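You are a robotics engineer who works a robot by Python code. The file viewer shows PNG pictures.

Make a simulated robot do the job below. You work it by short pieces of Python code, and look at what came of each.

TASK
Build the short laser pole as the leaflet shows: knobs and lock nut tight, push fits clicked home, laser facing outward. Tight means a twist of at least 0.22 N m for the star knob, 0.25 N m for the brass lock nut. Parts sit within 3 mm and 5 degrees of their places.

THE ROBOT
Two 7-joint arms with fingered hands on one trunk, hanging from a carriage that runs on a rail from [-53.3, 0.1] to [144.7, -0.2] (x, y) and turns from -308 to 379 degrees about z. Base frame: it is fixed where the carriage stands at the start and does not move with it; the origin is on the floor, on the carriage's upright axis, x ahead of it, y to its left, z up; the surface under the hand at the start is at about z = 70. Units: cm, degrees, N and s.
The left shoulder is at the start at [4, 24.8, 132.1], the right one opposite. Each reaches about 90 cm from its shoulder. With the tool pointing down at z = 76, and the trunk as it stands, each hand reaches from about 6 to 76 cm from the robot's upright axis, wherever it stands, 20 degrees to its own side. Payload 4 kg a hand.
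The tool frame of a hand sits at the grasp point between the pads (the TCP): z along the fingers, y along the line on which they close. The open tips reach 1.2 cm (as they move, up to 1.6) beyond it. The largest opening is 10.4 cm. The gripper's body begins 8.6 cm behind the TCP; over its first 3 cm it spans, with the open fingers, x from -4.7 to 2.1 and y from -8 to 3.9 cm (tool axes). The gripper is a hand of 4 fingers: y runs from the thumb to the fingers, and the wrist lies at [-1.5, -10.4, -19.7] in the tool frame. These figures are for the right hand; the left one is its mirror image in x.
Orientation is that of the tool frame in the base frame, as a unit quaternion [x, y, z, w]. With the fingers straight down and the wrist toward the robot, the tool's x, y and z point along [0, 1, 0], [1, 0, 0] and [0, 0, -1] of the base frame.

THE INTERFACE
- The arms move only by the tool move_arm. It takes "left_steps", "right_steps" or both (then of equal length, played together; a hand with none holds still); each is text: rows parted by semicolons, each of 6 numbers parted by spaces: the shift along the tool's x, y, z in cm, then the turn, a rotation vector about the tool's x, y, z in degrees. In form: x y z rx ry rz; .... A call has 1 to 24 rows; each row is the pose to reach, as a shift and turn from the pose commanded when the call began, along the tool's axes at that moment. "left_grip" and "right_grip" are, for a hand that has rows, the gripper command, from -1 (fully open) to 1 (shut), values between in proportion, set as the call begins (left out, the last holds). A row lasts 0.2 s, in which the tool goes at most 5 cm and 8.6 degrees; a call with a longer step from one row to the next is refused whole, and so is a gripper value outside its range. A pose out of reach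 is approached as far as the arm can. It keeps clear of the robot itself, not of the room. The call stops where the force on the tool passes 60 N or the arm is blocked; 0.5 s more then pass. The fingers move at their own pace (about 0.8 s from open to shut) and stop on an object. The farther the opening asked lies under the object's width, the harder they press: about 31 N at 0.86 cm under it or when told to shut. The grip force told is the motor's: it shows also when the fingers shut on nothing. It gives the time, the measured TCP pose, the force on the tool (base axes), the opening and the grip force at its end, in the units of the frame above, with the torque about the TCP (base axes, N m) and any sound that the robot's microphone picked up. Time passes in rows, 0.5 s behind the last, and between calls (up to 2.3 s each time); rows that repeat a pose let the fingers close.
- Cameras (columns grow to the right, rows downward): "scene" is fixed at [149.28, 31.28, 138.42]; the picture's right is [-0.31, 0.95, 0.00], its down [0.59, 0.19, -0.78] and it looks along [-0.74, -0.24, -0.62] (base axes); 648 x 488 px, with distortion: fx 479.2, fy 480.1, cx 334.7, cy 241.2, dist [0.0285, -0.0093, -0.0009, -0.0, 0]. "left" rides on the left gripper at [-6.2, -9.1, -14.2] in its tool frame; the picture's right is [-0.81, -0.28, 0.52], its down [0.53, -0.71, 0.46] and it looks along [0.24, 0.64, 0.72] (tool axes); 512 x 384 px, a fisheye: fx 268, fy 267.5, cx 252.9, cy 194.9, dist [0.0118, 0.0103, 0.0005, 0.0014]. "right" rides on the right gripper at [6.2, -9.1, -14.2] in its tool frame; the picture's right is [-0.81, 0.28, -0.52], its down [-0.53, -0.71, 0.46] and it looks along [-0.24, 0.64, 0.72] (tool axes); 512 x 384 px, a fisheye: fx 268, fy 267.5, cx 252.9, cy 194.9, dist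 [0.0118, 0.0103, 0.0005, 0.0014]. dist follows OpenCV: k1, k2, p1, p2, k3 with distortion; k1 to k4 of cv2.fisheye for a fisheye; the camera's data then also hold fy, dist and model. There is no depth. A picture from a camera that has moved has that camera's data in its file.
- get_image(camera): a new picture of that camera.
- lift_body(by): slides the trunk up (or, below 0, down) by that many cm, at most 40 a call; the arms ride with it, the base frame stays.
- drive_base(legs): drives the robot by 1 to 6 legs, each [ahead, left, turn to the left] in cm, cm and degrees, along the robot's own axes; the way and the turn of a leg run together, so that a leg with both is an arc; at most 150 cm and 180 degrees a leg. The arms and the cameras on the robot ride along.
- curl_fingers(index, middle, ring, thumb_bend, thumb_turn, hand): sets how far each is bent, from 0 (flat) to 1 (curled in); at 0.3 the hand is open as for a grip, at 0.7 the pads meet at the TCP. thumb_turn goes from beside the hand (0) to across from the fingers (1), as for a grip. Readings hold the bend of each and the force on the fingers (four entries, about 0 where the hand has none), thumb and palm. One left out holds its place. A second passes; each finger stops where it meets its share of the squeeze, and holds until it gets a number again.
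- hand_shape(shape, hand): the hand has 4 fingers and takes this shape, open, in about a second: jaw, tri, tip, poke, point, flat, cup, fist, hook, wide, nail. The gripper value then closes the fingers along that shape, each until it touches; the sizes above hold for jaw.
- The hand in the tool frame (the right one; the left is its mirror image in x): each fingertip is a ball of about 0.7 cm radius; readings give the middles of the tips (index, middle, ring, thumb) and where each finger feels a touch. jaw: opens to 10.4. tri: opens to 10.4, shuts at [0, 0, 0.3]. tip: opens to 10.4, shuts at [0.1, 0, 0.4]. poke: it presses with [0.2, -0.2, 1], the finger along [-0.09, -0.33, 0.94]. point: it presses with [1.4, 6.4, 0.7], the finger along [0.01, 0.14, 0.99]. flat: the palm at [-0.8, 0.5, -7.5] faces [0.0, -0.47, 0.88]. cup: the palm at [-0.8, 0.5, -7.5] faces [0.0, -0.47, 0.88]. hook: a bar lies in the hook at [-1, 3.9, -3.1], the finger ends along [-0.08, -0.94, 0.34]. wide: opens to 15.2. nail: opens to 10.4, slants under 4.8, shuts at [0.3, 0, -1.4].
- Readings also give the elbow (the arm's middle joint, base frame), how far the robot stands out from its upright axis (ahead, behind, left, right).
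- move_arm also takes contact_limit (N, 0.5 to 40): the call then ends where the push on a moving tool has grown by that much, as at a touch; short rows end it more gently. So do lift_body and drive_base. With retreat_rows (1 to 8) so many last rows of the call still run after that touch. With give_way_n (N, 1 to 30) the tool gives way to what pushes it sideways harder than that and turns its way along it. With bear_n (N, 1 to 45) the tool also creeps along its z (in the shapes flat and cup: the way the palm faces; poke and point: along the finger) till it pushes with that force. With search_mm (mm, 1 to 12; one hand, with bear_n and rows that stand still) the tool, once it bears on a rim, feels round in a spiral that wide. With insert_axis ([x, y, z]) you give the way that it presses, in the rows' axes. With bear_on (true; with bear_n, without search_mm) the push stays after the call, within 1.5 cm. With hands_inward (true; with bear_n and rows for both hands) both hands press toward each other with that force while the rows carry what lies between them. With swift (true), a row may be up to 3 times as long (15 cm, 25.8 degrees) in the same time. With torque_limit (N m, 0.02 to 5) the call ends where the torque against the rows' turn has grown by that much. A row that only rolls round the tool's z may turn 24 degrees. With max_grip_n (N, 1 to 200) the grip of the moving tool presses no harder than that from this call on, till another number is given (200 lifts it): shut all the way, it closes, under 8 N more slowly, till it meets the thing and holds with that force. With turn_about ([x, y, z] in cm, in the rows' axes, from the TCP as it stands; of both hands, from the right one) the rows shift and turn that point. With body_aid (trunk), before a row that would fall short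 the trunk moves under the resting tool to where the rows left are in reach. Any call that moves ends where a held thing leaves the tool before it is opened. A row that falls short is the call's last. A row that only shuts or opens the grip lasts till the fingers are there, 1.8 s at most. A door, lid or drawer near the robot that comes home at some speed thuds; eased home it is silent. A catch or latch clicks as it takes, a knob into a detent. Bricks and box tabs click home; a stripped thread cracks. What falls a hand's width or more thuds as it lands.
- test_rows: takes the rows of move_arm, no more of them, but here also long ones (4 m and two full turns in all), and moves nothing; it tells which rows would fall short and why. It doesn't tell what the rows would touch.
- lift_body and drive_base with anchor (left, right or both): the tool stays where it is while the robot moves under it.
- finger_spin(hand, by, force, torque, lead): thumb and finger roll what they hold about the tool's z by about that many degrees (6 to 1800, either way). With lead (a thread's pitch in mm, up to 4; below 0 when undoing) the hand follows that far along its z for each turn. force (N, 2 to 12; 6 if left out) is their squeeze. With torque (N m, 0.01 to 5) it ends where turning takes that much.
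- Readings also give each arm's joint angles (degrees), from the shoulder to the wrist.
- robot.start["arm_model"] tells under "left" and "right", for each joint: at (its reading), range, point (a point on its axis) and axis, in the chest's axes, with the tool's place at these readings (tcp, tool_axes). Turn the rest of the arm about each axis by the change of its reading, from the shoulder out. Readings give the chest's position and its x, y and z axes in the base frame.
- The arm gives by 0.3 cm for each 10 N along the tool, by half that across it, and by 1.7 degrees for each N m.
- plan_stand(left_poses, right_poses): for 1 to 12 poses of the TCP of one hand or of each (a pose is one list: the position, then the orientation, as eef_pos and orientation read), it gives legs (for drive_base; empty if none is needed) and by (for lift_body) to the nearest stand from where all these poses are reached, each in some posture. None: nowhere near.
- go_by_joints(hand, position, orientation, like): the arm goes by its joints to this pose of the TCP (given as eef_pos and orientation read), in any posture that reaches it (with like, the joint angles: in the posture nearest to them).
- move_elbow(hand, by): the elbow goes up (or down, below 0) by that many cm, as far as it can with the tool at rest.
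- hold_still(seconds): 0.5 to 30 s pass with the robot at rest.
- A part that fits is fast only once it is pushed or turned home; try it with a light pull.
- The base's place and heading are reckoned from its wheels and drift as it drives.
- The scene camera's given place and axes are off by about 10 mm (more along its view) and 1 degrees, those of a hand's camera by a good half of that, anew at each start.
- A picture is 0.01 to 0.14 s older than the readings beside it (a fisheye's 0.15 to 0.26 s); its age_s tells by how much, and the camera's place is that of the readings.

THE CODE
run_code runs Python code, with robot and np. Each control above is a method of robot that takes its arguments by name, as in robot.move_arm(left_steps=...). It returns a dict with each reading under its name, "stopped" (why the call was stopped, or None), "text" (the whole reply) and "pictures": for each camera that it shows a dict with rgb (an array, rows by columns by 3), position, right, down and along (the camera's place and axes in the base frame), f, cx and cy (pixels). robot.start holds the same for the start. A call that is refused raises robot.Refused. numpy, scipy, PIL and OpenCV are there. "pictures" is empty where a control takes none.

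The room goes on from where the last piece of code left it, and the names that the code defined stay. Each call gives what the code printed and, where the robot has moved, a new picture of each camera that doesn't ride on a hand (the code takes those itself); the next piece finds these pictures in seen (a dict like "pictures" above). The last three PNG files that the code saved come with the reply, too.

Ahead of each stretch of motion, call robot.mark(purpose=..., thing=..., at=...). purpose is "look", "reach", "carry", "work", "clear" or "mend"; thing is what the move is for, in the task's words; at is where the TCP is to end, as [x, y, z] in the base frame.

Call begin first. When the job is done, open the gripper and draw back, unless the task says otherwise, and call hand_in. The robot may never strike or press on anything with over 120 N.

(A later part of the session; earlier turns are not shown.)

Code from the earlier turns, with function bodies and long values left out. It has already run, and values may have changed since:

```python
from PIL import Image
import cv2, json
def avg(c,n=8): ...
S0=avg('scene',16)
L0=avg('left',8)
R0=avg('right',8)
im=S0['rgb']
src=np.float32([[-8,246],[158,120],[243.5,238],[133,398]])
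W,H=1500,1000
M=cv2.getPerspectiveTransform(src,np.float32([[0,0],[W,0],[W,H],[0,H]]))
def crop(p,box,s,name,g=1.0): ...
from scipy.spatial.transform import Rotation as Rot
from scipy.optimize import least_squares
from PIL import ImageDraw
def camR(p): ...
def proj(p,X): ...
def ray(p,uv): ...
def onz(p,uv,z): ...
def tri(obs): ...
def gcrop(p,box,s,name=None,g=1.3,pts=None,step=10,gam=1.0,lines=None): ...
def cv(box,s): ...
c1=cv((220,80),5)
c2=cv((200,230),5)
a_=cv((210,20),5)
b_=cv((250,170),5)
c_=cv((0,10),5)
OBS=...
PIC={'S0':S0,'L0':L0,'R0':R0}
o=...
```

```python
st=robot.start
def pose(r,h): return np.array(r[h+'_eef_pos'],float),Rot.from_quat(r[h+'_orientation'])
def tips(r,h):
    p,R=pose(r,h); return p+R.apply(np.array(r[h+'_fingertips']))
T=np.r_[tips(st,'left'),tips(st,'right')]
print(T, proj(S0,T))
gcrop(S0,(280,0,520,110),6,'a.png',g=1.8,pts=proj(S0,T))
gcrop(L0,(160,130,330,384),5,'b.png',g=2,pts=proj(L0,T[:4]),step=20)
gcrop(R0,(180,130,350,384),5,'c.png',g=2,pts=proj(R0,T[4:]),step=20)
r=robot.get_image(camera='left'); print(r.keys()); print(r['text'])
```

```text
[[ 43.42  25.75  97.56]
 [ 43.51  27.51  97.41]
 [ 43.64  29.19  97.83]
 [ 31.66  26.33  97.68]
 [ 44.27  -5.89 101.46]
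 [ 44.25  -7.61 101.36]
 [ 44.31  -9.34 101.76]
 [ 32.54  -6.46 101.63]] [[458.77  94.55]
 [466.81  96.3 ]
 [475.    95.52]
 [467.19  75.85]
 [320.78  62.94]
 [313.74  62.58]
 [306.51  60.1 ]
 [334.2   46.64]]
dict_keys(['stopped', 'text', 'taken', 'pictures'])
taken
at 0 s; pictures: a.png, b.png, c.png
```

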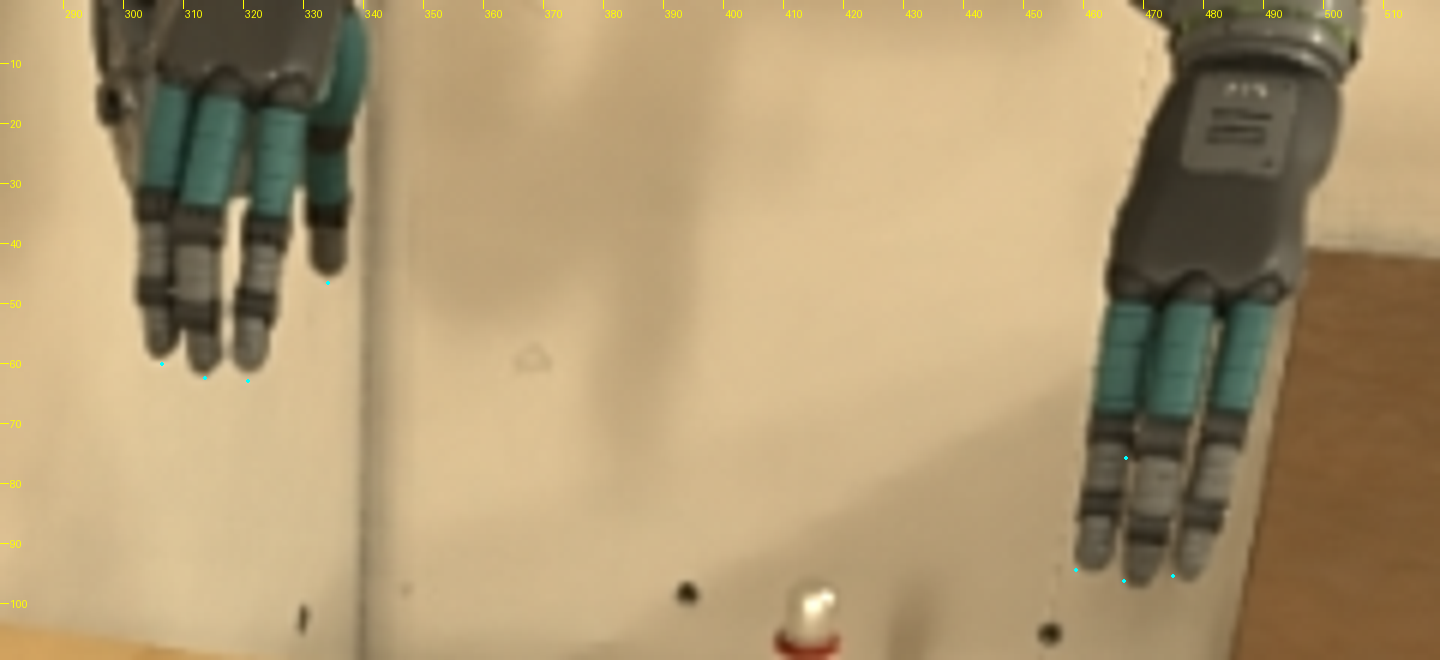

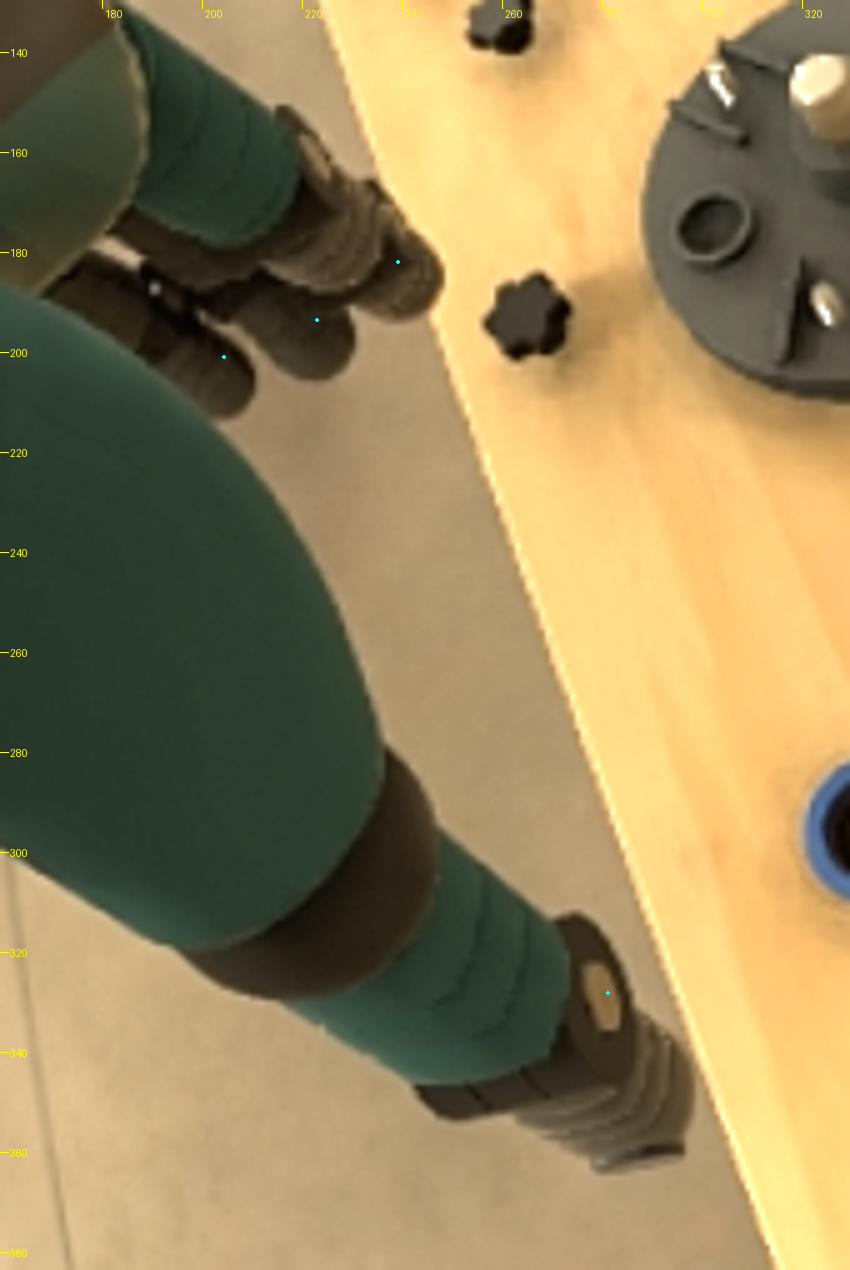

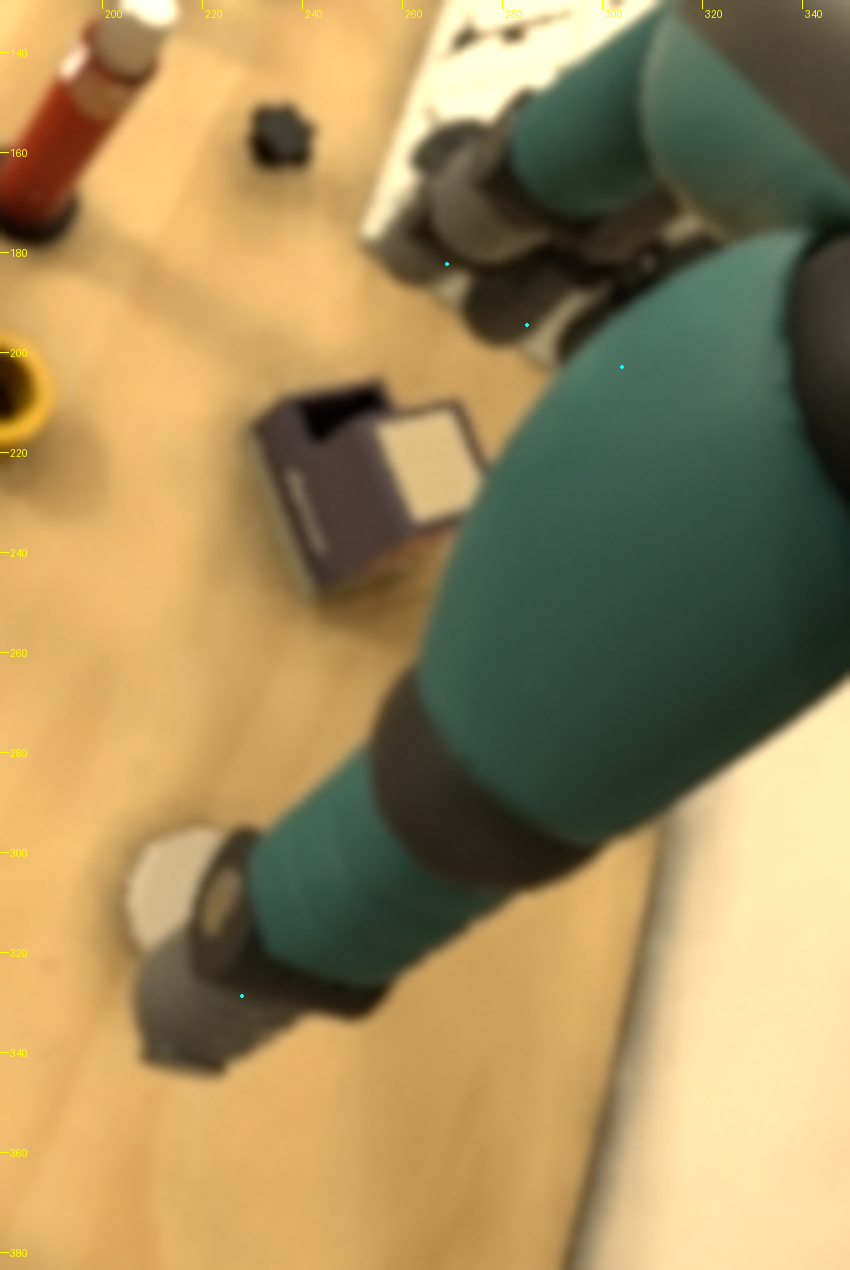

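```python
CAL={'scene':np.zeros(6),'left':np.zeros(6),'right':np.zeros(6)}
S0['cam']='scene';L0['cam']='left';R0['cam']='right'
for p in (S0,L0,R0): p['stand']=0
STAND={0:np.zeros(3)}   # world = Rz(yaw about (50,10)) * robotframe + (dx,dy)
def s2w(s):
    R=Rot.from_euler('z',s[2],degrees=True).as_matrix(); c=np.array([50,10,0.]); return R, c-R@c+np.array([s[0],s[1],0])
def fix(p,cal=None,stand=None,own=None):
    c=(cal or CAL)[p['cam']]; R=camR(p); q=dict(p)
    pos=np.array(p['position'])+R@c[:3]; R2=R@Rot.from_rotvec(np.radians(c[3:])).as_matrix()
    if own is None: own=p.get('own')
    if own is not None:
        pos=pos+own[:3]; R2=Rot.from_rotvec(np.radians(own[3:])).as_matrix()@R2
    if p['cam']!='scene':
        Rs,ts=s2w((stand or STAND)[p['stand']]); pos=Rs@pos+ts; R2=Rs@R2
    q['position']=pos;q['right'],q['down'],q['along']=R2.T
    return q
f1=cv((280,0),6);f2=cv((160,130),5);f3=cv((180,130),5)
KNOWN=[('S0',T[4],f1(250,352),1.),('S0',T[5],f1(204,355),1.),('S0',T[6],f1(162,340),1.),('S0',T[7],f1(328,257),1.),
('S0',T[0],f1(1094,554),1.),('S0',T[1],f1(1141,568),1.),('S0',T[2],f1(1192,563),1.),
('L0',T[0],f2(398,275),2.),('L0',T[1],f2(311,336),2.),('L0',T[2],f2(212,375),2.),
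('R0',T[4],f3(417,240),2.5),('R0',T[5],f3(508,300),2.5),('R0',T[6],f3(600,345),3.)]
PT={}
from scipy.sparse import lil_matrix
def BA(verbose=True,zfix={}):
    names=[k for k in OBS if len(OBS[k])>=2]
    used=sorted({n for k in names for n,_ in OBS[k]}|{k[0] for k in KNOWN})
    hp=[n for n in used if PIC[n]['cam']!='scene']
    sts=[s for s in STAND if s!=0]
    X0=[tri([(fix(PIC[n]),np.array(uv)) for n,uv in OBS[k]])[0] for k in names]
    x0=np.r_[CAL['scene'],CAL['left'],CAL['right'],np.ravel([STAND[s] for s in sts]),np.ravel([PIC[n].get('own',np.zeros(6)) for n in hp]),np.ravel(X0)]
    i1=18+3*len(sts); i2=i1+6*len(hp)
    byp={n:[(i,uv) for i,k in enumerate(names) for m,uv in OBS[k] if m==n] for n in used}
    def un(x):
        cal={'scene':x[:6],'left':x[6:12],'right':x[12:18]}
        S={0:np.zeros(3)}; S.update({s:x[18+3*i:21+3*i] for i,s in enumerate(sts)})
        own={n:x[i1+6*i:i1+6*i+6] for i,n in enumerate(hp)}
        return cal,S,own,x[i2:].reshape(-1,3)
    def res(x):
        cal,S,own,X=un(x); r=[cal['scene']/[1,1,1.5,1,1,1],cal['left']/.5,cal['right']/.5]
        for s in sts: r.append(S[s]/[1,.4,.4])
        for n in hp: r.append(own[n]/[.06,.06,.06,.1,.1,.1])
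        F={n:fix(PIC[n],cal,S,own.get(n)) for n in used}
        for n in used:
            if byp[n]:
                r.append(((proj(F[n],X[[i for i,_ in byp[n]]])-np.array([uv for _,uv in byp[n]]))/.5).ravel())
        for n,Xk,uv,s in KNOWN:
            Rs,ts=s2w(S[PIC[n]['stand']]); r.append((proj(F[n],Rs@Xk+ts)[0]-uv)/s)
        for k,(z,s) in zfix.items(): r.append([(X[names.index(k),2]-z)/s])
        return np.concatenate(r)
    o=least_squares(res,x0,loss='soft_l1',f_scale=2,max_nfev=25)
    cal,S,own,X=un(o.x); CAL.update(cal); STAND.update(S)
    for n in hp: PIC[n]['own']=own[n]
    for k,x in zip(names,X):
        PT[k]=x
        e=[np.linalg.norm(proj(fix(PIC[n]),x)[0]-uv) for n,uv in OBS[k]]
        if verbose: print(k,x,' '.join('%s:%.1f'%(n,a) for (n,_),a in zip(OBS[k],e)))
    print(CAL,STAND,o.cost)
BA()
def topview(p,z,box,s=12,name=None,g=1.4,grid=5,lines=None,gam=1.0):
    # picture: x up, y to the left
    x0,x1,y0,y1=box; xs=x1-(np.arange(int((x1-x0)*s))+.5)/s; ys=y1-(np.arange(int((y1-y0)*s))+.5)/s
    Y,X=np.meshgrid(ys,xs); uv=proj(p,np.c_[X.ravel(),Y.ravel(),np.full(X.size,z)]).astype(np.float32).reshape(*X.shape,2)
    o=cv2.remap(p['rgb'].astype(np.float32),uv[...,0],uv[...,1],cv2.INTER_CUBIC)
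    im=Image.fromarray(np.clip((np.clip(o,0,255)/255)**gam*255*g,0,255).astype(np.uint8)); D=ImageDraw.Draw(im)
    if grid:
        for x in np.arange(np.ceil(x0/grid)*grid,x1,grid):
            D.text((2,(x1-x)*s-5),'%g'%x,fill=(255,255,0))
            for y in np.arange(np.ceil(y0/grid)*grid,y1,grid):
                u,v=(y1-y)*s,(x1-x)*s; D.line([u-2,v,u+2,v],fill=(255,255,0)); D.line([u,v-2,u,v+2],fill=(255,255,0))
        for y in np.arange(np.ceil(y0/grid)*grid,y1,grid): D.text(((y1-y)*s-5,2),'%g'%y,fill=(255,255,0))
    if lines is not None:
        for Ln in lines: D.line([((y1-q[1])*s,(x1-q[0])*s) for q in Ln],fill=(0,255,255))
    if name: im.save(name)
    return im
topview(fix(S0),70,(-5,130,-50,45),10,'a.png')
```

```text
hubtop [61.39 17.02 76.74] S0:0.1 L0:0.3 R0:0.3
tube1top [47.3  13.4  86.73] S0:0.1 L0:0.2 R0:0.2
tube2top [64.81  0.1  83.57] S0:0.1 L0:0.4 R0:0.5
studA [67.38 19.83 73.67] S0:0.1 L0:0.4 R0:0.4
studB [60.6  10.22 73.65] S0:0.2 L0:0.7 R0:0.7
studC [55.71 20.96 73.79] S0:0.1 L0:0.1
socket [61.92 23.11 72.51] S0:0.3 L0:0.2 R0:0.2
yellow [54.94 -2.8  72.75] L0:0.0 R0:0.0
pad [38.12 16.39 72.03] S0:0.2 L0:0.2 R0:0.2
blue [39.54 27.43 71.51] S0:0.1 L0:0.1
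knob1 [63.52 31.33 72.16] S0:0.1 L0:0.3 R0:0.3
knob2 [80.11 26.87 72.16] S0:0.1 L0:0.2 R0:0.3
knob3 [75.17 -8.37 72.15] S0:0.1 R0:0.1
vial [88.32 -3.83 71.81] S0:0.3 L0:0.3 R0:0.8
leg1h [97.22  3.46 71.52] S0:0.3 L0:0.1 R0:0.6
leg2h [101.35  16.21  72.88] S0:0.1 L0:0.2 R0:0.3
leg3h [102.27  29.18  72.84] S0:0.1 L0:0.4 R0:0.3
brpin [108.71   1.16  72.16] S0:0.0 L0:0.4 R0:0.4
pin [28.58 24.78 78.17] S0:0.0 L0:0.0
laser [ 58.94 -18.17  77.98] S0:0.3 L0:0.3 R0:0.6
batt [80.64  2.54 75.27] S0:0.2 L0:0.5 R0:0.7
leafc [ 73.75 -14.35  70.61] S0:0.2 L0:0.2 R0:0.3
{'scene': array([-0.4 , -0.25,  2.28, -0.15,  0.35, -0.39]), 'left': array([ 0.04, -0.23,  1.48,  0.11, -0.38, -0.41]), 'right': array([ 0.45,  0.28,  0.32, -0.46,  0.21, -0.52])} {0: array([0., 0., 0.])} 20.624827657927835
at 0 s; pictures: a.png
```

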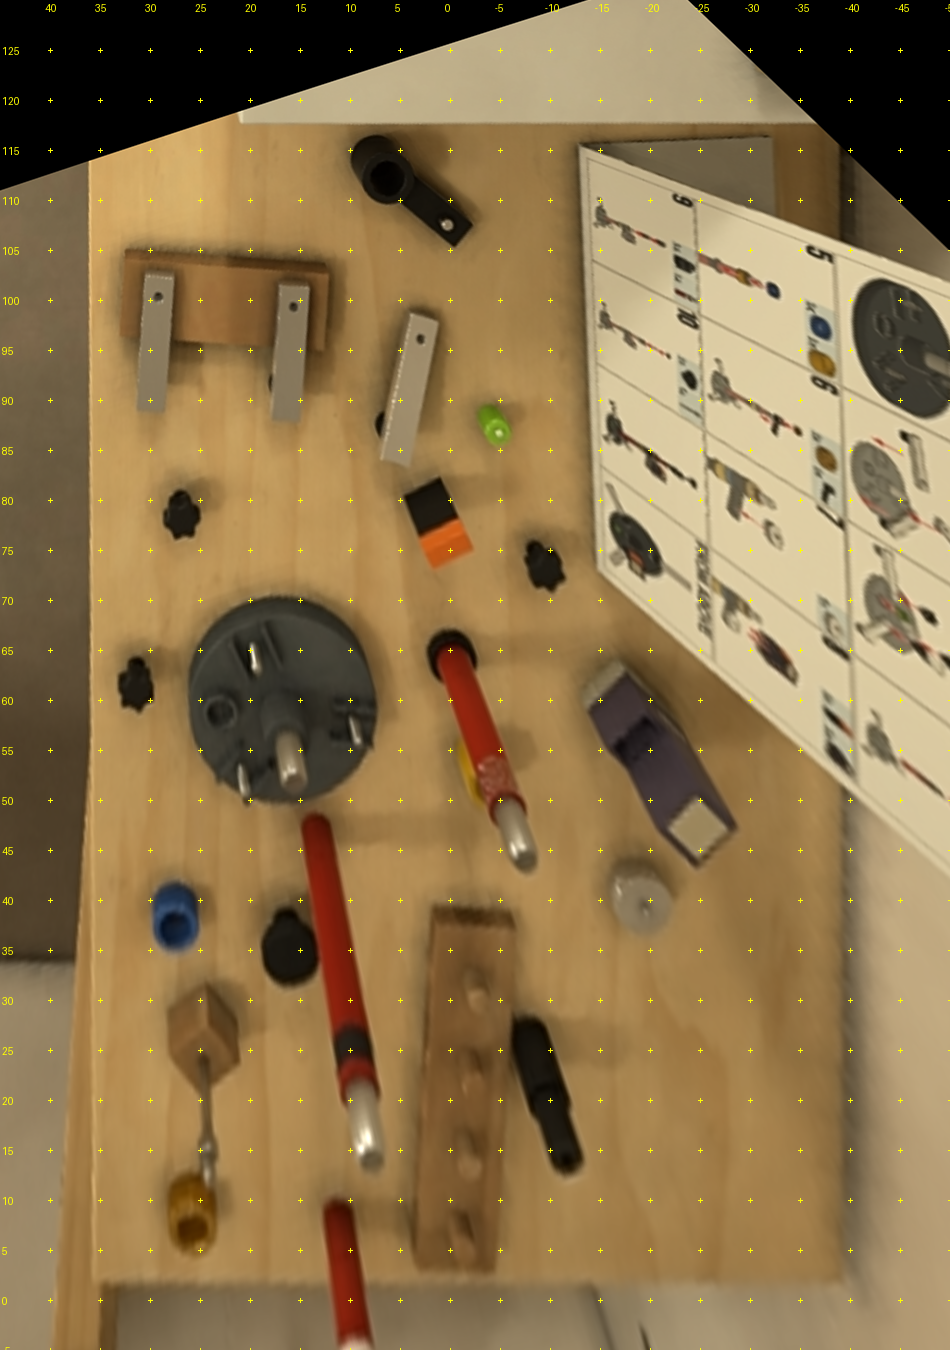

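```python
FS,FL,FR=fix(S0),fix(L0),fix(R0)
for a in [(61,97),(161,45),(226,13)]:
    for b in [(391,60.5),(403,90),(425,142)]:
        print(a,b,tri([(FS,np.array(a)),(FR,np.array(b))]))
# leg corners (top faces)
for nm,pts,zs in [('leg3',[(1012,841),(1103,868),(1189,554),(1113,536)],[72.85]*4),('leg2',[(620,703),(706,729),(832,447),(760,426)],[72.85]*4),('leg1',[(309,534),(373,568),(591,311),(531,283)],[71.2,71.2,73.0,73.0]),('board',[(551,720),(1155,930),(1208,738),(640,552)],[71.8]*4)]:
    C=np.array([onz(FS,c2(*q),z) for q,z in zip(pts,zs)]); print(nm,C.tolist and C.round(2).tolist(),np.linalg.norm(C-np.roll(C,1,0),axis=1))
def Rpsi(psi): return Rot.from_euler('z',psi,degrees=True)*Rot.from_quat([2**-.5,2**-.5,0,0])
def P7(p,psi): return list(map(float,p))+Rpsi(psi).as_quat().tolist()
print(robot.plan_stand(left_poses=[P7([95,29.5,72.2],86),P7([95,16.5,72.2],86),P7([91,5,72],-102),P7([60,4,72.2],-5),P7([51,24,72.2],54),P7([73,22,72.2],-65)]))
print(robot.test_rows(left_steps='0 30 10 0 0 0; 0 30 20 0 0 -80'))
```

```text
(61, 97) (391, 60.5) (array([ 97.87, -24.48, 109.47]), [[5.4, 8.1], [4.3, -1.3]])
(61, 97) (403, 90) (array([ 92.75, -30.28, 106.97]), [[3.8, 5.8], [3.5, -0.9]])
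(61, 97) (425, 142) (array([ 84.24, -40.08, 103.31]), [[-0.2, -0.3], [-0.2, 0.0]])
(161, 45) (391, 60.5) (array([ 81.05, -18.97, 111.74]), [[5.6, 10.7], [8.2, -2.6]])
(161, 45) (403, 90) (array([ 76.01, -22.82, 110.07]), [[4.7, 9.0], [7.8, -2.2]])
(161, 45) (425, 142) (array([ 68.18, -28.94, 107.82]), [[2.4, 4.9], [5.0, -1.2]])
(226, 13) (391, 60.5) (array([ 67.36, -14.42, 113.45]), [[5.1, 11.5], [12.8, -4.1]])
(226, 13) (403, 90) (array([ 62.99, -16.95, 112.34]), [[4.5, 10.4], [13.1, -3.8]])
(226, 13) (425, 142) (array([ 56.54, -20.79, 110.94]), [[3.1, 7.6], [11.3, -2.8]])
leg3 [[104.12, 27.71, 72.85], [104.16, 30.5, 72.85], [91.29, 31.22, 72.85], [91.33, 28.62, 72.85]] [12.82  2.79 12.89  2.6 ]
leg2 [[103.12, 14.74, 72.85], [103.2, 17.65, 72.85], [90.45, 18.4, 72.85], [90.3, 15.68, 72.85]] [12.86  2.91 12.77  2.73]
leg1 [[98.68, 1.66, 71.2], [99.37, 4.4, 71.2], [86.85, 8.02, 73.0], [86.15, 5.34, 73.0]] [13.18  2.82 13.15  2.77]
board [[103.71, 12.58, 71.8], [105.03, 32.34, 71.8], [97.72, 32.91, 71.8], [96.28, 13.13, 71.8]] [ 7.45 19.81  7.33 19.83]
{'stopped': None, 'text': 'legs: [[52.6, -0.06, 0.0]]\nby: -10.0', 'legs': [[52.6, -0.06, 0.0]], 'by': -10.0, 'pictures': {}}
{'stopped': None, 'text': 'left hand would fall short: row 2 (row 2: the arm is stretched; short by 1.2 cm and 9.0 degrees; the last pose is in reach with the trunk moved by -5.0 cm; with body_aid the robot looks for a place from which the rows are in reach)\nleft fingertips at the last pose, as now bent (base frame): [[69.2, 32.0, 77.6], [67.6, 32.4, 77.5], [65.9, 32.8, 77.9], [66.6, 20.6, 77.7]]', 'left hand would fall short': 'row 2 (row 2: the arm is stretched; short by 1.2 cm and 9.0 degrees; the last pose is in reach with the trunk moved by -5.0 cm; with body_aid the robot looks for a place from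 which the rows are in reach)', 'left fingertips at the last pose, as now bent (base frame)': [[69.2, 32.0, 77.6], [67.6, 32.4, 77.5], [65.9, 32.8, 77.9], [66.6, 20.6, 77.7]], 'pictures': {}}
at 0 s; pictures: scene
```

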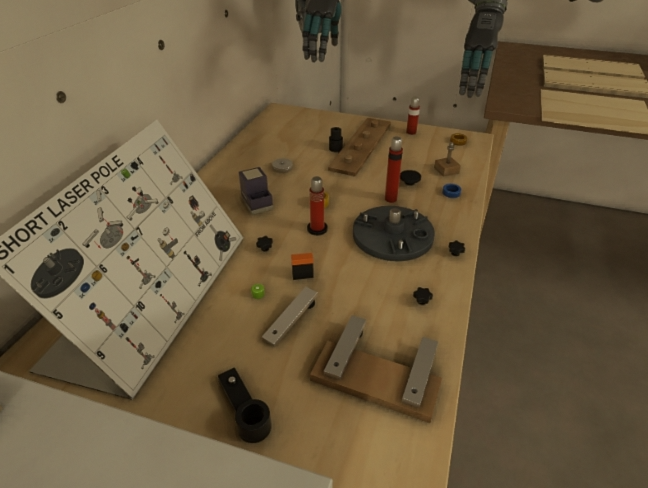

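```python
AM=robot.start['arm_model']
def rodr(a,t):
    K=np.array([[0,-a[2],a[1]],[a[2],0,-a[0]],[-a[1],a[0],0]]); return np.eye(3)+np.sin(t)*K+(1-np.cos(t))*K@K
for h in AM:
    m=AM[h]; m['A']=np.array(m['axis'])/np.linalg.norm(m['axis'],axis=1)[:,None]; m['P']=np.array(m['point']); m['lo'],m['hi']=np.array(m['range']).T
def FK(h,q):
    m=AM[h]; R=np.eye(3); t=np.zeros(3); pts=[]; ax=[]
    for i in range(7):
        pts.append(R@m['P'][i]+t); ax.append(R@m['A'][i])
        Ri=rodr(m['A'][i],np.radians(q[i]-m['at'][i])); t=t+R@(m['P'][i]-Ri@m['P'][i]); R=R@Ri
    return R@np.array(m['tcp'])+t, R@np.array(m['tool_axes']).T, np.array(pts), np.array(ax)
def tochest(p,R,base):
    x,hd,z=base; Rb=Rot.from_euler('z',hd,degrees=True); return Rb.inv().apply(np.array(p,float)-[x,0,z]),(Rb.inv()*R)
def IK(h,p,R,base,q0,it=60):
    m=AM[h]; pc,Rc=tochest(p,R,base); Rc=Rc.as_matrix(); q=np.array(q0,float)
    mid=(m['lo']+m['hi'])/2; half=(m['hi']-m['lo'])/2
    for k in range(it):
        t,Rt,pts,ax=FK(h,q); e=np.r_[pc-t,20*Rot.from_matrix(Rc@Rt.T).as_rotvec()]
        J=np.r_[np.cross(ax,t-pts).T,20*ax.T]
        Jp=J.T@np.linalg.inv(J@J.T+1.0*np.eye(6)); u=(q-mid)/half
        dq=Jp@e+(np.eye(7)-Jp@J)@(-0.08*u**5*(k<it-10))
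        dq*=min(1,.3/np.abs(dq).max()); q=np.clip(q+np.degrees(dq),m['lo']+1,m['hi']-1)
    t,Rt,pts,ax=FK(h,q); err=np.linalg.norm(pc-t)+20*np.linalg.norm(Rot.from_matrix(Rc@Rt.T).as_rotvec())
    el=Rot.from_euler('z',base[1],degrees=True).apply(pts[3])+[base[0],0,base[2]]
    return q,err,el
def chain(h,wps,base,q0,show=True):
    q=np.array(q0,float); prev=None; worst=0
    for w in wps:
        w=np.array(w,float)
        n=1 if prev is None else max(1,int(max(np.linalg.norm(w[:3]-prev[:3])/8,abs(w[3]-prev[3])/20)))
        e_=0
        for i in range(1,n+1):
            v=w if prev is None else prev+(w-prev)*i/n
            q,err,el=IK(h,v[:3],Rpsi(v[3]),base,q,30); e_=max(e_,err)
        prev=w; worst=max(worst,e_)
        if show: print(w,'q',q.round(0),'err %.1f'%e_,'el',el.round(0))
    return q,worst
qL=st['left_joint angles']; qR=st['right_joint angles']
for base in [(46,0,126),(50,0,130)]:
    print(base)
    chain('left',[[base[0]+37,26,98,0],[95,29.5,72.2,86],[85,25,85,0],[73,22,72.2,-65],[91,6,72,-105],[75,6,90,-50],[60,4,72.2,-5],[95,16.5,72.2,86],[70,28,88,70],[51,24,72.2,54]],base,qL)
    chain('left',[[base[0]+37,26,98,0],[95,29.5,72.2,-94],[70,28,88,-110],[51,24,72.2,-125],[95,16.5,72.2,-94],[60,4,72.2,-5],[91,6,72,74],[73,22,72.2,-65]],base,qL)
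```

```text
(46, 0, 126)
[83. 26. 98.  0.] q [-13.  65.  -4. 143.  33. -80.  54.] err 6.9 el [ 50.  54. 112.]
[95.  29.5 72.2 86. ] q [ 13.  13. -24.  82. -19. -99. 104.] err 0.0 el [60. 31. 95.]
[85. 25. 85.  0.] q [-12.  53. -22. 133.  13. -67.  51.] err 0.0 el [ 48.  50. 106.]
[ 73.   22.   72.2 -65. ] q [  5.  71. -62. 118.  53. -21. -21.] err 0.0 el [ 53.  55. 113.]
[  91.    6.   72. -105.] q [ 39.  28. -68.  75.  86. -60. -76.] err 0.0 el [ 70.  37. 103.]
[ 75.   6.  90. -50.] q [ 20.  51. -61. 143.  25. -68.  28.] err 0.4 el [ 59.  48. 105.]
[60.   4.  72.2 -5. ] q [-19.  33. -72. 121. -45. -74.  78.] err 0.0 el [42. 40. 98.]
[95.  16.5 72.2 86. ] q [ 13.  -9. -19.  74. -39. -99. 104.] err 0.0 el [60. 19. 96.]
[70. 28. 88. 70.] q [-41.   1. -15. 143. -46. -98.  70.] err 5.9 el [31. 25. 99.]
[51.  24.  72.2 54. ] q [-57.  38. -41. 127. -52. -83. 123.] err 3.4 el [ 29.  43. 109.]
[83. 26. 98.  0.] q [-13.  65.  -4. 143.  33. -80.  54.] err 6.9 el [ 50.  54. 112.]
[ 95.   29.5  72.2 -94. ] q [ 29.  41. -42.  66.  90. -71. -94.] err 0.0 el [ 64.  44. 104.]
[  70.   28.   88. -110.] q [ -3.  94. -34. 132. 110. -51. -89.] err 0.0 el [ 53.  57. 126.]
[  51.    24.    72.2 -125. ] q [-15.  77. -59. 127.  69. -39. -90.] err 0.0 el [ 49.  56. 116.]
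[ 95.   16.5  72.2 -94. ] q [ 31.  32. -49.  72.  83. -65. -80.] err 0.0 el [ 66.  40. 102.]
[60.   4.  72.2 -5. ] q [-43.  20. -48. 121. -53. -56.  61.] err 0.0 el [ 30.  34. 102.]
[91.  6. 72. 74.] q [  8. -15. -29.  74. -45. -98. 103.] err 0.0 el [57. 15. 96.]
[ 73.   22.   72.2 -65. ] q [ 15.  72. -73. 118.  50. -19. -15.] err 0.0 el [ 54.  55. 114.]
(50, 0, 130)
[87. 26. 98.  0.] q [-16.  62.  -9. 143.  25. -75.  53.] err 3.4 el [ 53.  53. 114.]
[95.  29.5 72.2 86. ] q [  4.   8. -18.  83. -27. -93. 103.] err 0.0 el [59. 29. 98.]
[85. 25. 85.  0.] q [-23.  52. -21. 133.   4. -61.  53.] err 0.0 el [ 48.  50. 110.]
[ 73.   22.   72.2 -65. ] q [  7.  69. -73. 114.  37. -14.  -8.] err 0.0 el [ 57.  54. 116.]
[  91.    6.   72. -105.] q [ 42.  30. -82.  76.  92. -49. -76.] err 0.0 el [ 74.  39. 108.]
[ 75.   6.  90. -50.] q [ 16.  54. -70. 143.  13. -62.  33.] err 0.2 el [ 61.  49. 110.]
[60.   4.  72.2 -5. ] q [-21.  32. -74. 113. -51. -71.  85.] err 0.0 el [ 44.  40. 103.]
[95.  16.5 72.2 86. ] q [  7.  -7. -22.  75. -39. -96. 109.] err 0.0 el [61. 20. 99.]
[70. 28. 88. 70.] q [-50.  10. -16. 143. -43. -93.  84.] err 3.7 el [ 31.  30. 107.]
[51.  24.  72.2 54. ] q [-53.  39. -47. 118. -54. -82. 132.] err 0.0 el [ 34.  43. 112.]
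[87. 26. 98.  0.] q [-16.  62.  -9. 143.  25. -75.  53.] err 3.4 el [ 53.  53. 114.]
[ 95.   29.5  72.2 -94. ] q [ 23.  43. -45.  68.  92. -65. -97.] err 0.0 el [ 66.  45. 108.]
[  70.   28.   88. -110.] q [ -7.  94. -41. 132. 105. -43. -91.] err 0.0 el [ 56.  57. 130.]
[  51.    24.    72.2 -125. ] q [-16.  72. -65. 121.  64. -34. -92.] err 0.0 el [ 52.  55. 118.]
[ 95.   16.5  72.2 -94. ] q [ 26.  34. -51.  74.  83. -60. -81.] err 0.0 el [ 68.  41. 105.]
[60.   4.  72.2 -5. ] q [-53.  12. -40. 113. -64. -42.  64.] err 0.0 el [ 30.  30. 109.]
[91.  6. 72. 74.] q [  2. -15. -29.  74. -47. -94. 107.] err 0.0 el [58. 15. 99.]
[ 73.   22.   72.2 -65. ] q [ 18.  70. -84. 114.  27. -12.   5.] err 0.0 el [ 59.  54. 117.]
at 0 s; pictures: none, as the robot has not moved
```

```python
from scipy.ndimage import gaussian_filter1d
LAST=[robot.start]; CUR={'stand':0}; PSI={'left':0.,'right':0.}
def R6(v): return Rot.from_rotvec(np.radians([v[4],v[5],0]))*Rpsi(v[3])
def wpose(h='left',r=None,stand=None):
    p,R=pose(r or LAST[0],h); Rs,ts=s2w(STAND[CUR['stand'] if stand is None else stand]); return Rs@p+ts,Rot.from_matrix(Rs)*R
def to6(p,R,ref=0):
    z=R.apply([0,0,1]); ax=np.cross([0,0,-1],z); n=np.linalg.norm(ax); t=ax/n*np.arctan2(n,-z[2]) if n>1e-9 else np.zeros(3)
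    y=(Rot.from_rotvec(t).inv()*R).apply([0,1,0]); psi=np.degrees(np.arctan2(y[1],y[0])); psi+=360*np.round((ref-psi)/360)
    return np.r_[p,psi,np.degrees(t[:2])]
def cur6(h='left'): return to6(*wpose(h),PSI[h])
def G(w): return float(np.clip(1-2*w/10.4,-1,1))
def show(r,h='left'):
    LAST[0]=r; v=cur6(h); PSI[h]=v[3]
    print('t',r['t'],'stop:',r['stopped'],'| pose',v,'F',r[h+'_ft_force'],'T',r[h+'_torque'],'w',r[h+'_grip_width'],'gf',r[h+'_grasp_force'])
    skip=('stopped','text','t','pictures','trunk travel left (down, up)','robot x, y, heading','stands out','chest position','chest axes')
    ex={k:x for k,x in r.items() if k not in skip and not k.startswith(('left_','right_'))}
    if ex: print('   ',ex)
    return r
def info(h='left'):
    r=LAST[0]; print({k:r[k] for k in r if k.startswith(h+'_') and k.split('_',1)[1] not in('eef_pos','orientation','ft_force','torque')},r['chest position'])
def full(w,prev):
    w=list(w); return np.array(w+[prev[3]]*(len(w)==3)+[0,0]*(len(w)<=4),float)
def path(v0,wps,v=4.6,w=8.2,blend=1.0,ease=True):
    W=[np.array(v0,float)]
    for x in wps: W.append(full(x,W[-1]))
    W=np.array(W)
    cost=lambda d:np.maximum(np.linalg.norm(d[:,:3],axis=1)/v,np.linalg.norm(d[:,3:],axis=1)/w)
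    s=np.r_[0,np.cumsum(cost(np.diff(W,axis=0))+1e-6)]; N=600; ss=np.linspace(0,s[-1],N)
    D=np.array([np.interp(ss,s,W[:,i]) for i in range(6)]).T
    if len(W)>2 and blend>0:
        E=np.r_[2*D[0]-D[:0:-1],D,2*D[-1]-D[-2::-1]]; D=gaussian_filter1d(E,min(blend*0.6/s[-1]*N,N/5),axis=0)[N-1:2*N-1]
    s=np.r_[0,np.cumsum(cost(np.diff(D,axis=0))+1e-9)]; L=s[-1]
    n=max(1,int(np.ceil(L)))
    while True:
        sp=np.ones(n)
        if ease and n>=3: sp[0]=.55; sp[-1]=.45
        if sp.sum()>=L: break
        n+=1
    t=np.cumsum(sp)/sp.sum()*L
    return np.array([np.interp(t,s,D[:,i]) for i in range(6)]).T
def rows(h,V,base=None):
    p,R=base or wpose(h); out=[]
    for x in V:
        out.append(' '.join('%.3f'%a for a in np.r_[R.inv().apply(x[:3]-p),np.degrees((R.inv()*R6(x)).as_rotvec())]))
    return '; '.join(out)
def go(wps,h='left',grip=None,v=4.6,w=8.2,blend=1.0,hold=0,test=False,**kw):
    V=path(cur6(h),wps,v,w,blend); V=np.r_[V,np.repeat(V[-1:],hold,0)]
    if test:
        idx=np.unique(np.linspace(0,len(V)-1,min(24,len(V))).round().astype(int))
        t=robot.test_rows(**{h+'_steps':rows(h,V[idx])})['text']; print(len(V),'rows:',t.split('\n')[0]); return t
    k=int(np.ceil(len(V)/24))
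    for part in np.array_split(V,k):
        a={h+'_steps':rows(h,part)}
        if grip is not None: a[h+'_grip']=grip
        r=robot.move_arm(**a,**kw); PSI[h]=part[-1][3]; show(r,h)
        if r['stopped']: break
    return r
def snap(name,c='left',n=4):
    p=avg(c,n); p['cam']=c; p['stand']=CUR['stand']; p['r']=LAST[0]; PIC[name]=p; return fix(p)
def mark(purpose,thing,at): robot.mark(purpose=purpose,thing=thing,at=[round(float(a),1) for a in at[:3]])
for q in [[-12,0,-15,140,-24,-35,21],[-20,0,-10,140,-24,-50,21],[-15,-2,-10,141,-24,-25,21]]:
    t,Rt,pts,ax=FK('right',q); print(q,t+[0,0,132],pts[3]+[0,0,132],pts[5]+[0,0,132],Rt[:,2])
```

```text
[-12, 0, -15, 140, -24, -35, 21] [ 51.14 -15.42 117.56] [  0.16 -24.04  99.64] [ 28.92 -17.57 119.04] [ 0.85  0.07 -0.53]
[-20, 0, -10, 140, -24, -50, 21] [ 47.41 -21.28 105.65] [ -4.25 -24.3  100.47] [ 27.37 -19.96 115.51] [ 0.58 -0.06 -0.81]
[-15, -2, -10, 141, -24, -25, 21] [ 50.75 -18.71 119.77] [ -1.46 -23.17  99.91] [ 28.45 -19.79 118.31] [ 0.91  0.03 -0.41]
at 0 s; pictures: none, as the robot has not moved
```

```python
q=[-2,-1,-12,140,-24,-28,21]
t,Rt,pts,ax=FK('right',q); tp=t+np.array(st['chest position']); print(tp,pts[3]+[0,0,132])
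mark('clear','right hand out of the work space',tp)
r=robot.go_by_joints(hand='right',position=tp.tolist(),orientation=Rot.from_matrix(Rt).as_quat().tolist(),like=q); show(r); info('right')
mark('reach','leg',[85.6,26.3,97.8])
r=robot.drive_base(legs=[[48,0,0]]); CUR['stand']=1; STAND[1]=np.zeros(3); show(r); print(r['text'])
F=snap('L1'); gcrop(F,(0,0,512,384),2.5,'a.png',step=50,pts=proj(F,np.array(list(PT.values()))))
```

```text
[ 52.92 -17.14 128.68] [  5.87 -23.63  99.48]
t 2.0 stop: stopped (right hand): the arm was blocked; the commanded pose is now the measured one | pose [37.54 26.59 97.97  0.08  0.16  0.  ] F [-0.1, -1.3, -0.2] T [0.01, 0.0, 0.0] w 10.36 gf 0.0
    {'the right forearm leant on something, up to 34 N': '', 'stops so far': 1, 'stopped (right hand)': 'the arm was blocked; the commanded pose is now the measured one'}
{'right_grip_width': 10.35, 'right_grasp_force': 0.1, 'right_shape': 'jaw', 'right_bend': [0.3, 0.3, 0.3, 0.3, 0.97], 'right_finger forces': [0.0, 0.1, 0.1, 0.0, 0.0, 0.0], 'right_fingertips': [[0.65, 5.86, 0.3], [-1.07, 5.84, 0.4], [-2.8, 5.9, 0.0], [0.1, -5.87, 0.13]], 'right_joint angles': [21.8, 19.8, -53.1, 137.3, -29.8, -92.5, 49.3], 'right_elbow': [17.47, -33.41, 103.82]} [-0.07, 0.16, 132.18]
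t 4.0 stop: stopped in leg 1: the robot was blocked (no touch is felt); the commanded pose is now the measured one | pose [40.05 26.51 97.86  0.08  0.16  0.  ] F [0.7, -0.6, -0.6] T [0.03, 0.04, 0.03] w 10.36 gf 0.2
    {'the right forearm leant on something, up to 25 N': '', 'stops so far': 2, 'stopped in leg 1': 'the robot was blocked (no touch is felt); the commanded pose is now the measured one'}
t: 4.0
left_eef_pos: [40.05, 26.51, 97.86]
left_orientation: [0.707, 0.708, 0.001, -0.001]
left_ft_force: [0.7, -0.6, -0.6]
left_torque: [0.03, 0.04, 0.03]
left_grip_width: 10.36
left_grasp_force: 0.2
left_shape: jaw
left_bend: [0.3, 0.3, 0.3, 0.3, 0.97]
left_finger forces: [0.1, 0.0, 0.0, 0.1, 0.1, 0.0]
left_fingertips: [[-0.59, 5.85, 0.28], [1.17, 5.94, 0.43], [2.85, 6.07, 0.01], [0.01, -5.91, 0.16]]
left_joint angles: [-16.9, 58.6, -9.7, 142.8, 22.0, -73.3, 50.0]
left_elbow: [4.28, 52.35, 114.79]
right_eef_pos: [48.26, -4.96, 113.29]
right_orientation: [0.684, 0.666, 0.202, 0.216]
right_ft_force: [0.1, 0.3, 0.1]
right_torque: [0.03, 0.04, -0.02]
right_grip_width: 10.35
right_grasp_force: 0.1
right_shape: jaw
right_bend: [0.3, 0.3, 0.3, 0.3, 0.97]
right_finger forces: [0.1, 0.1, 0.0, 0.1, 0.1, 0.0]
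right_fingertips: [[0.65, 5.86, 0.3], [-1.07, 5.84, 0.4], [-2.8, 5.9, 0.0], [0.1, -5.87, 0.13]]
right_joint angles: [21.7, 19.7, -53.0, 137.4, -29.8, -92.5, 49.2]
right_elbow: [19.62, -33.45, 103.63]
the right forearm leant on something, up to 25 N
trunk travel left (down, up): [-44.3, 32.0]
robot x, y, heading: [2.48, 0.1, -0.0]
stands out: [52.0, 9.4, 60.5, 41.3]
chest position: [2.49, 0.08, 132.12]
chest axes: [[1.0, 0.0, -0.0002], [0.0, 1.0, 0.0009], [0.0002, -0.0009, 1.0]]
stops so far: 2
stopped in leg 1: the robot was blocked (no touch is felt); the commanded pose is now the measured one
at 4 s; pictures: scene, a.png
```

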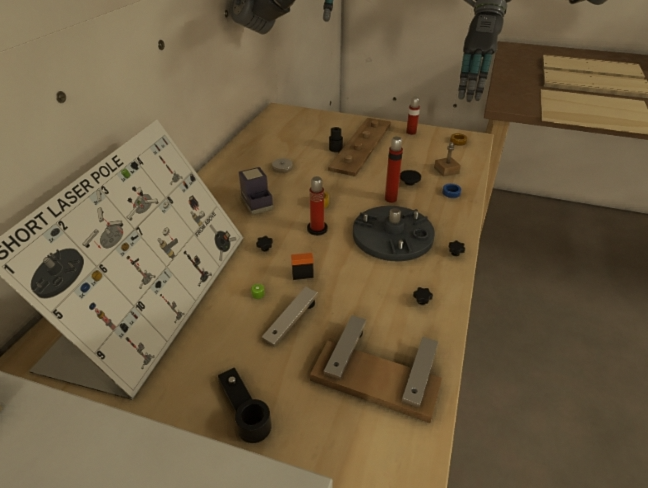

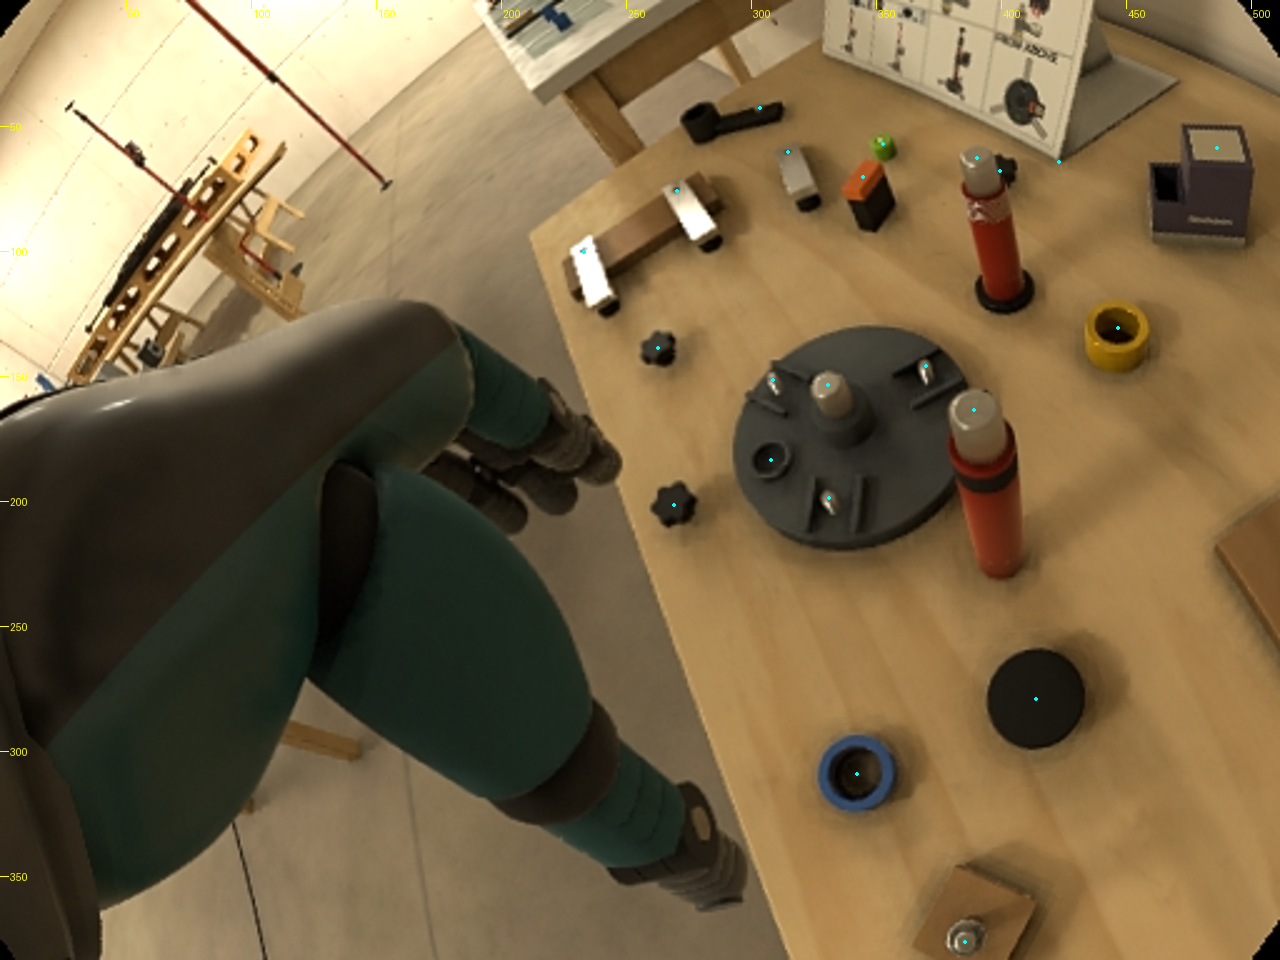

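```python
r=LAST[0]; t,Rt,pts,ax=FK('right',r['right_joint angles']); ch=np.array(r['chest position'])
sh,el,wr=pts[1]+ch,pts[3]+ch,pts[5]+ch; u=(wr-sh)/np.linalg.norm(wr-sh)
for a in range(-45,46,15): print(a,sh+Rot.from_rotvec(u*np.radians(a)).apply(el-sh))
mark('mend','right elbow off the wall',r['right_eef_pos'])
r=robot.move_elbow(hand='right',by=-4); show(r); info('right'); print(r['stands out'])
```

```text
-45 [ 32.78 -40.72 121.34]
-30 [ 29.31 -39.76 114.33]
-15 [ 24.88 -37.25 108.29]
0 [ 19.81 -33.37 103.65]
15 [ 14.44 -28.39 100.72]
30 [  9.14 -22.64  99.7 ]
45 [  4.26 -16.51 100.66]
t 5.0 stop: None | pose [40.05 26.51 97.86  0.08  0.16  0.  ] F [-0.2, -1.1, 0.4] T [0.0, 0.02, 0.01] w 10.36 gf 0.0
    {'the right forearm leant on something, up to 6 N': '', 'stops so far': 2}
{'right_grip_width': 10.35, 'right_grasp_force': 0.0, 'right_shape': 'jaw', 'right_bend': [0.3, 0.3, 0.3, 0.3, 0.97], 'right_finger forces': [0.1, 0.0, 0.0, 0.0, 0.1, 0.0], 'right_fingertips': [[0.65, 5.86, 0.3], [-1.07, 5.84, 0.4], [-2.8, 5.9, 0.0], [0.1, -5.87, 0.13]], 'right_joint angles': [21.7, 19.7, -53.0, 137.4, -29.8, -92.5, 49.2], 'right_elbow': [19.62, -33.45, 103.63]} [2.49, 0.08, 132.12]
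[52.0, 9.4, 60.5, 41.3]
at 5 s; pictures: scene
```

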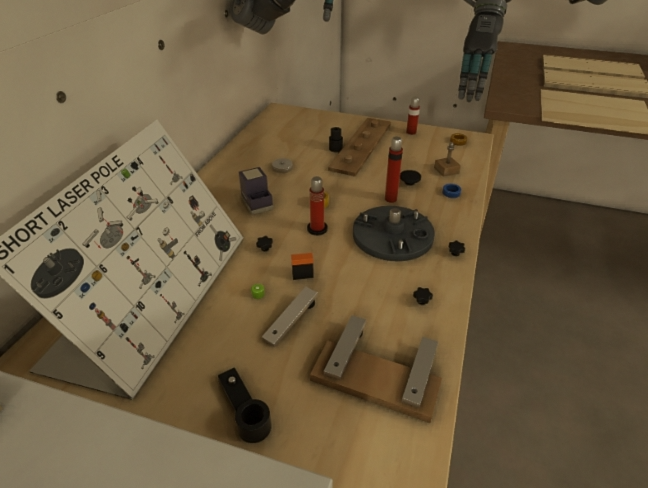

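```python
print(r['text'])
print(robot.test_rows(right_steps='3 0 0 0 0 0; 6 0 0 0 0 0')['text'])
print(robot.test_rows(right_steps='0 3 0 0 0 0; 0 6 0 0 0 0')['text'])
gcrop(seen['scene'],(180,0,400,80),6,'a.png',g=1.8,step=20)
p=robot.get_image(camera='right')['pictures']['right']; gcrop(p,(0,0,512,384),2,'b.png',step=50)
```

```text
t: 5.0
left_eef_pos: [40.05, 26.51, 97.86]
left_orientation: [0.707, 0.708, 0.001, -0.001]
left_ft_force: [-0.2, -1.1, 0.4]
left_torque: [0.0, 0.02, 0.01]
left_grip_width: 10.36
left_grasp_force: 0.0
left_shape: jaw
left_bend: [0.3, 0.3, 0.3, 0.3, 0.97]
left_finger forces: [0.0, 0.0, 0.1, 0.1, 0.1, 0.1]
left_fingertips: [[-0.59, 5.85, 0.28], [1.17, 5.94, 0.43], [2.85, 6.07, 0.01], [0.01, -5.91, 0.16]]
left_joint angles: [-16.9, 58.6, -9.7, 142.8, 22.0, -73.3, 50.0]
left_elbow: [4.28, 52.35, 114.79]
right_eef_pos: [48.26, -4.96, 113.29]
right_orientation: [0.684, 0.666, 0.202, 0.216]
right_ft_force: [0.0, -0.1, -0.4]
right_torque: [0.0, 0.0, 0.01]
right_grip_width: 10.35
right_grasp_force: 0.0
right_shape: jaw
right_bend: [0.3, 0.3, 0.3, 0.3, 0.97]
right_finger forces: [0.1, 0.0, 0.0, 0.0, 0.1, 0.0]
right_fingertips: [[0.65, 5.86, 0.3], [-1.07, 5.84, 0.4], [-2.8, 5.9, 0.0], [0.1, -5.87, 0.13]]
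right_joint angles: [21.7, 19.7, -53.0, 137.4, -29.8, -92.5, 49.2]
right_elbow: [19.62, -33.45, 103.63]
the right forearm leant on something, up to 6 N
trunk travel left (down, up): [-44.3, 32.0]
robot x, y, heading: [2.48, 0.1, -0.0]
stands out: [52.0, 9.4, 60.5, 41.3]
chest position: [2.49, 0.08, 132.12]
chest axes: [[1.0, 0.0, -0.0002], [0.0, 1.0, 0.0009], [0.0002, -0.0009, 1.0]]
stops so far: 2
every row is in reach
right fingertips at the last pose, as now bent (base frame): [[53.6, 1.4, 116.3], [53.7, -0.3, 116.3], [53.4, -2.0, 116.6], [43.8, 1.0, 109.8]]
every row is in reach
right fingertips at the last pose, as now bent (base frame): [[58.3, -4.7, 119.7], [58.4, -6.4, 119.7], [58.2, -8.1, 120.1], [48.6, -5.1, 113.2]]
at 5 s; pictures: scene, a.png, b.png
```

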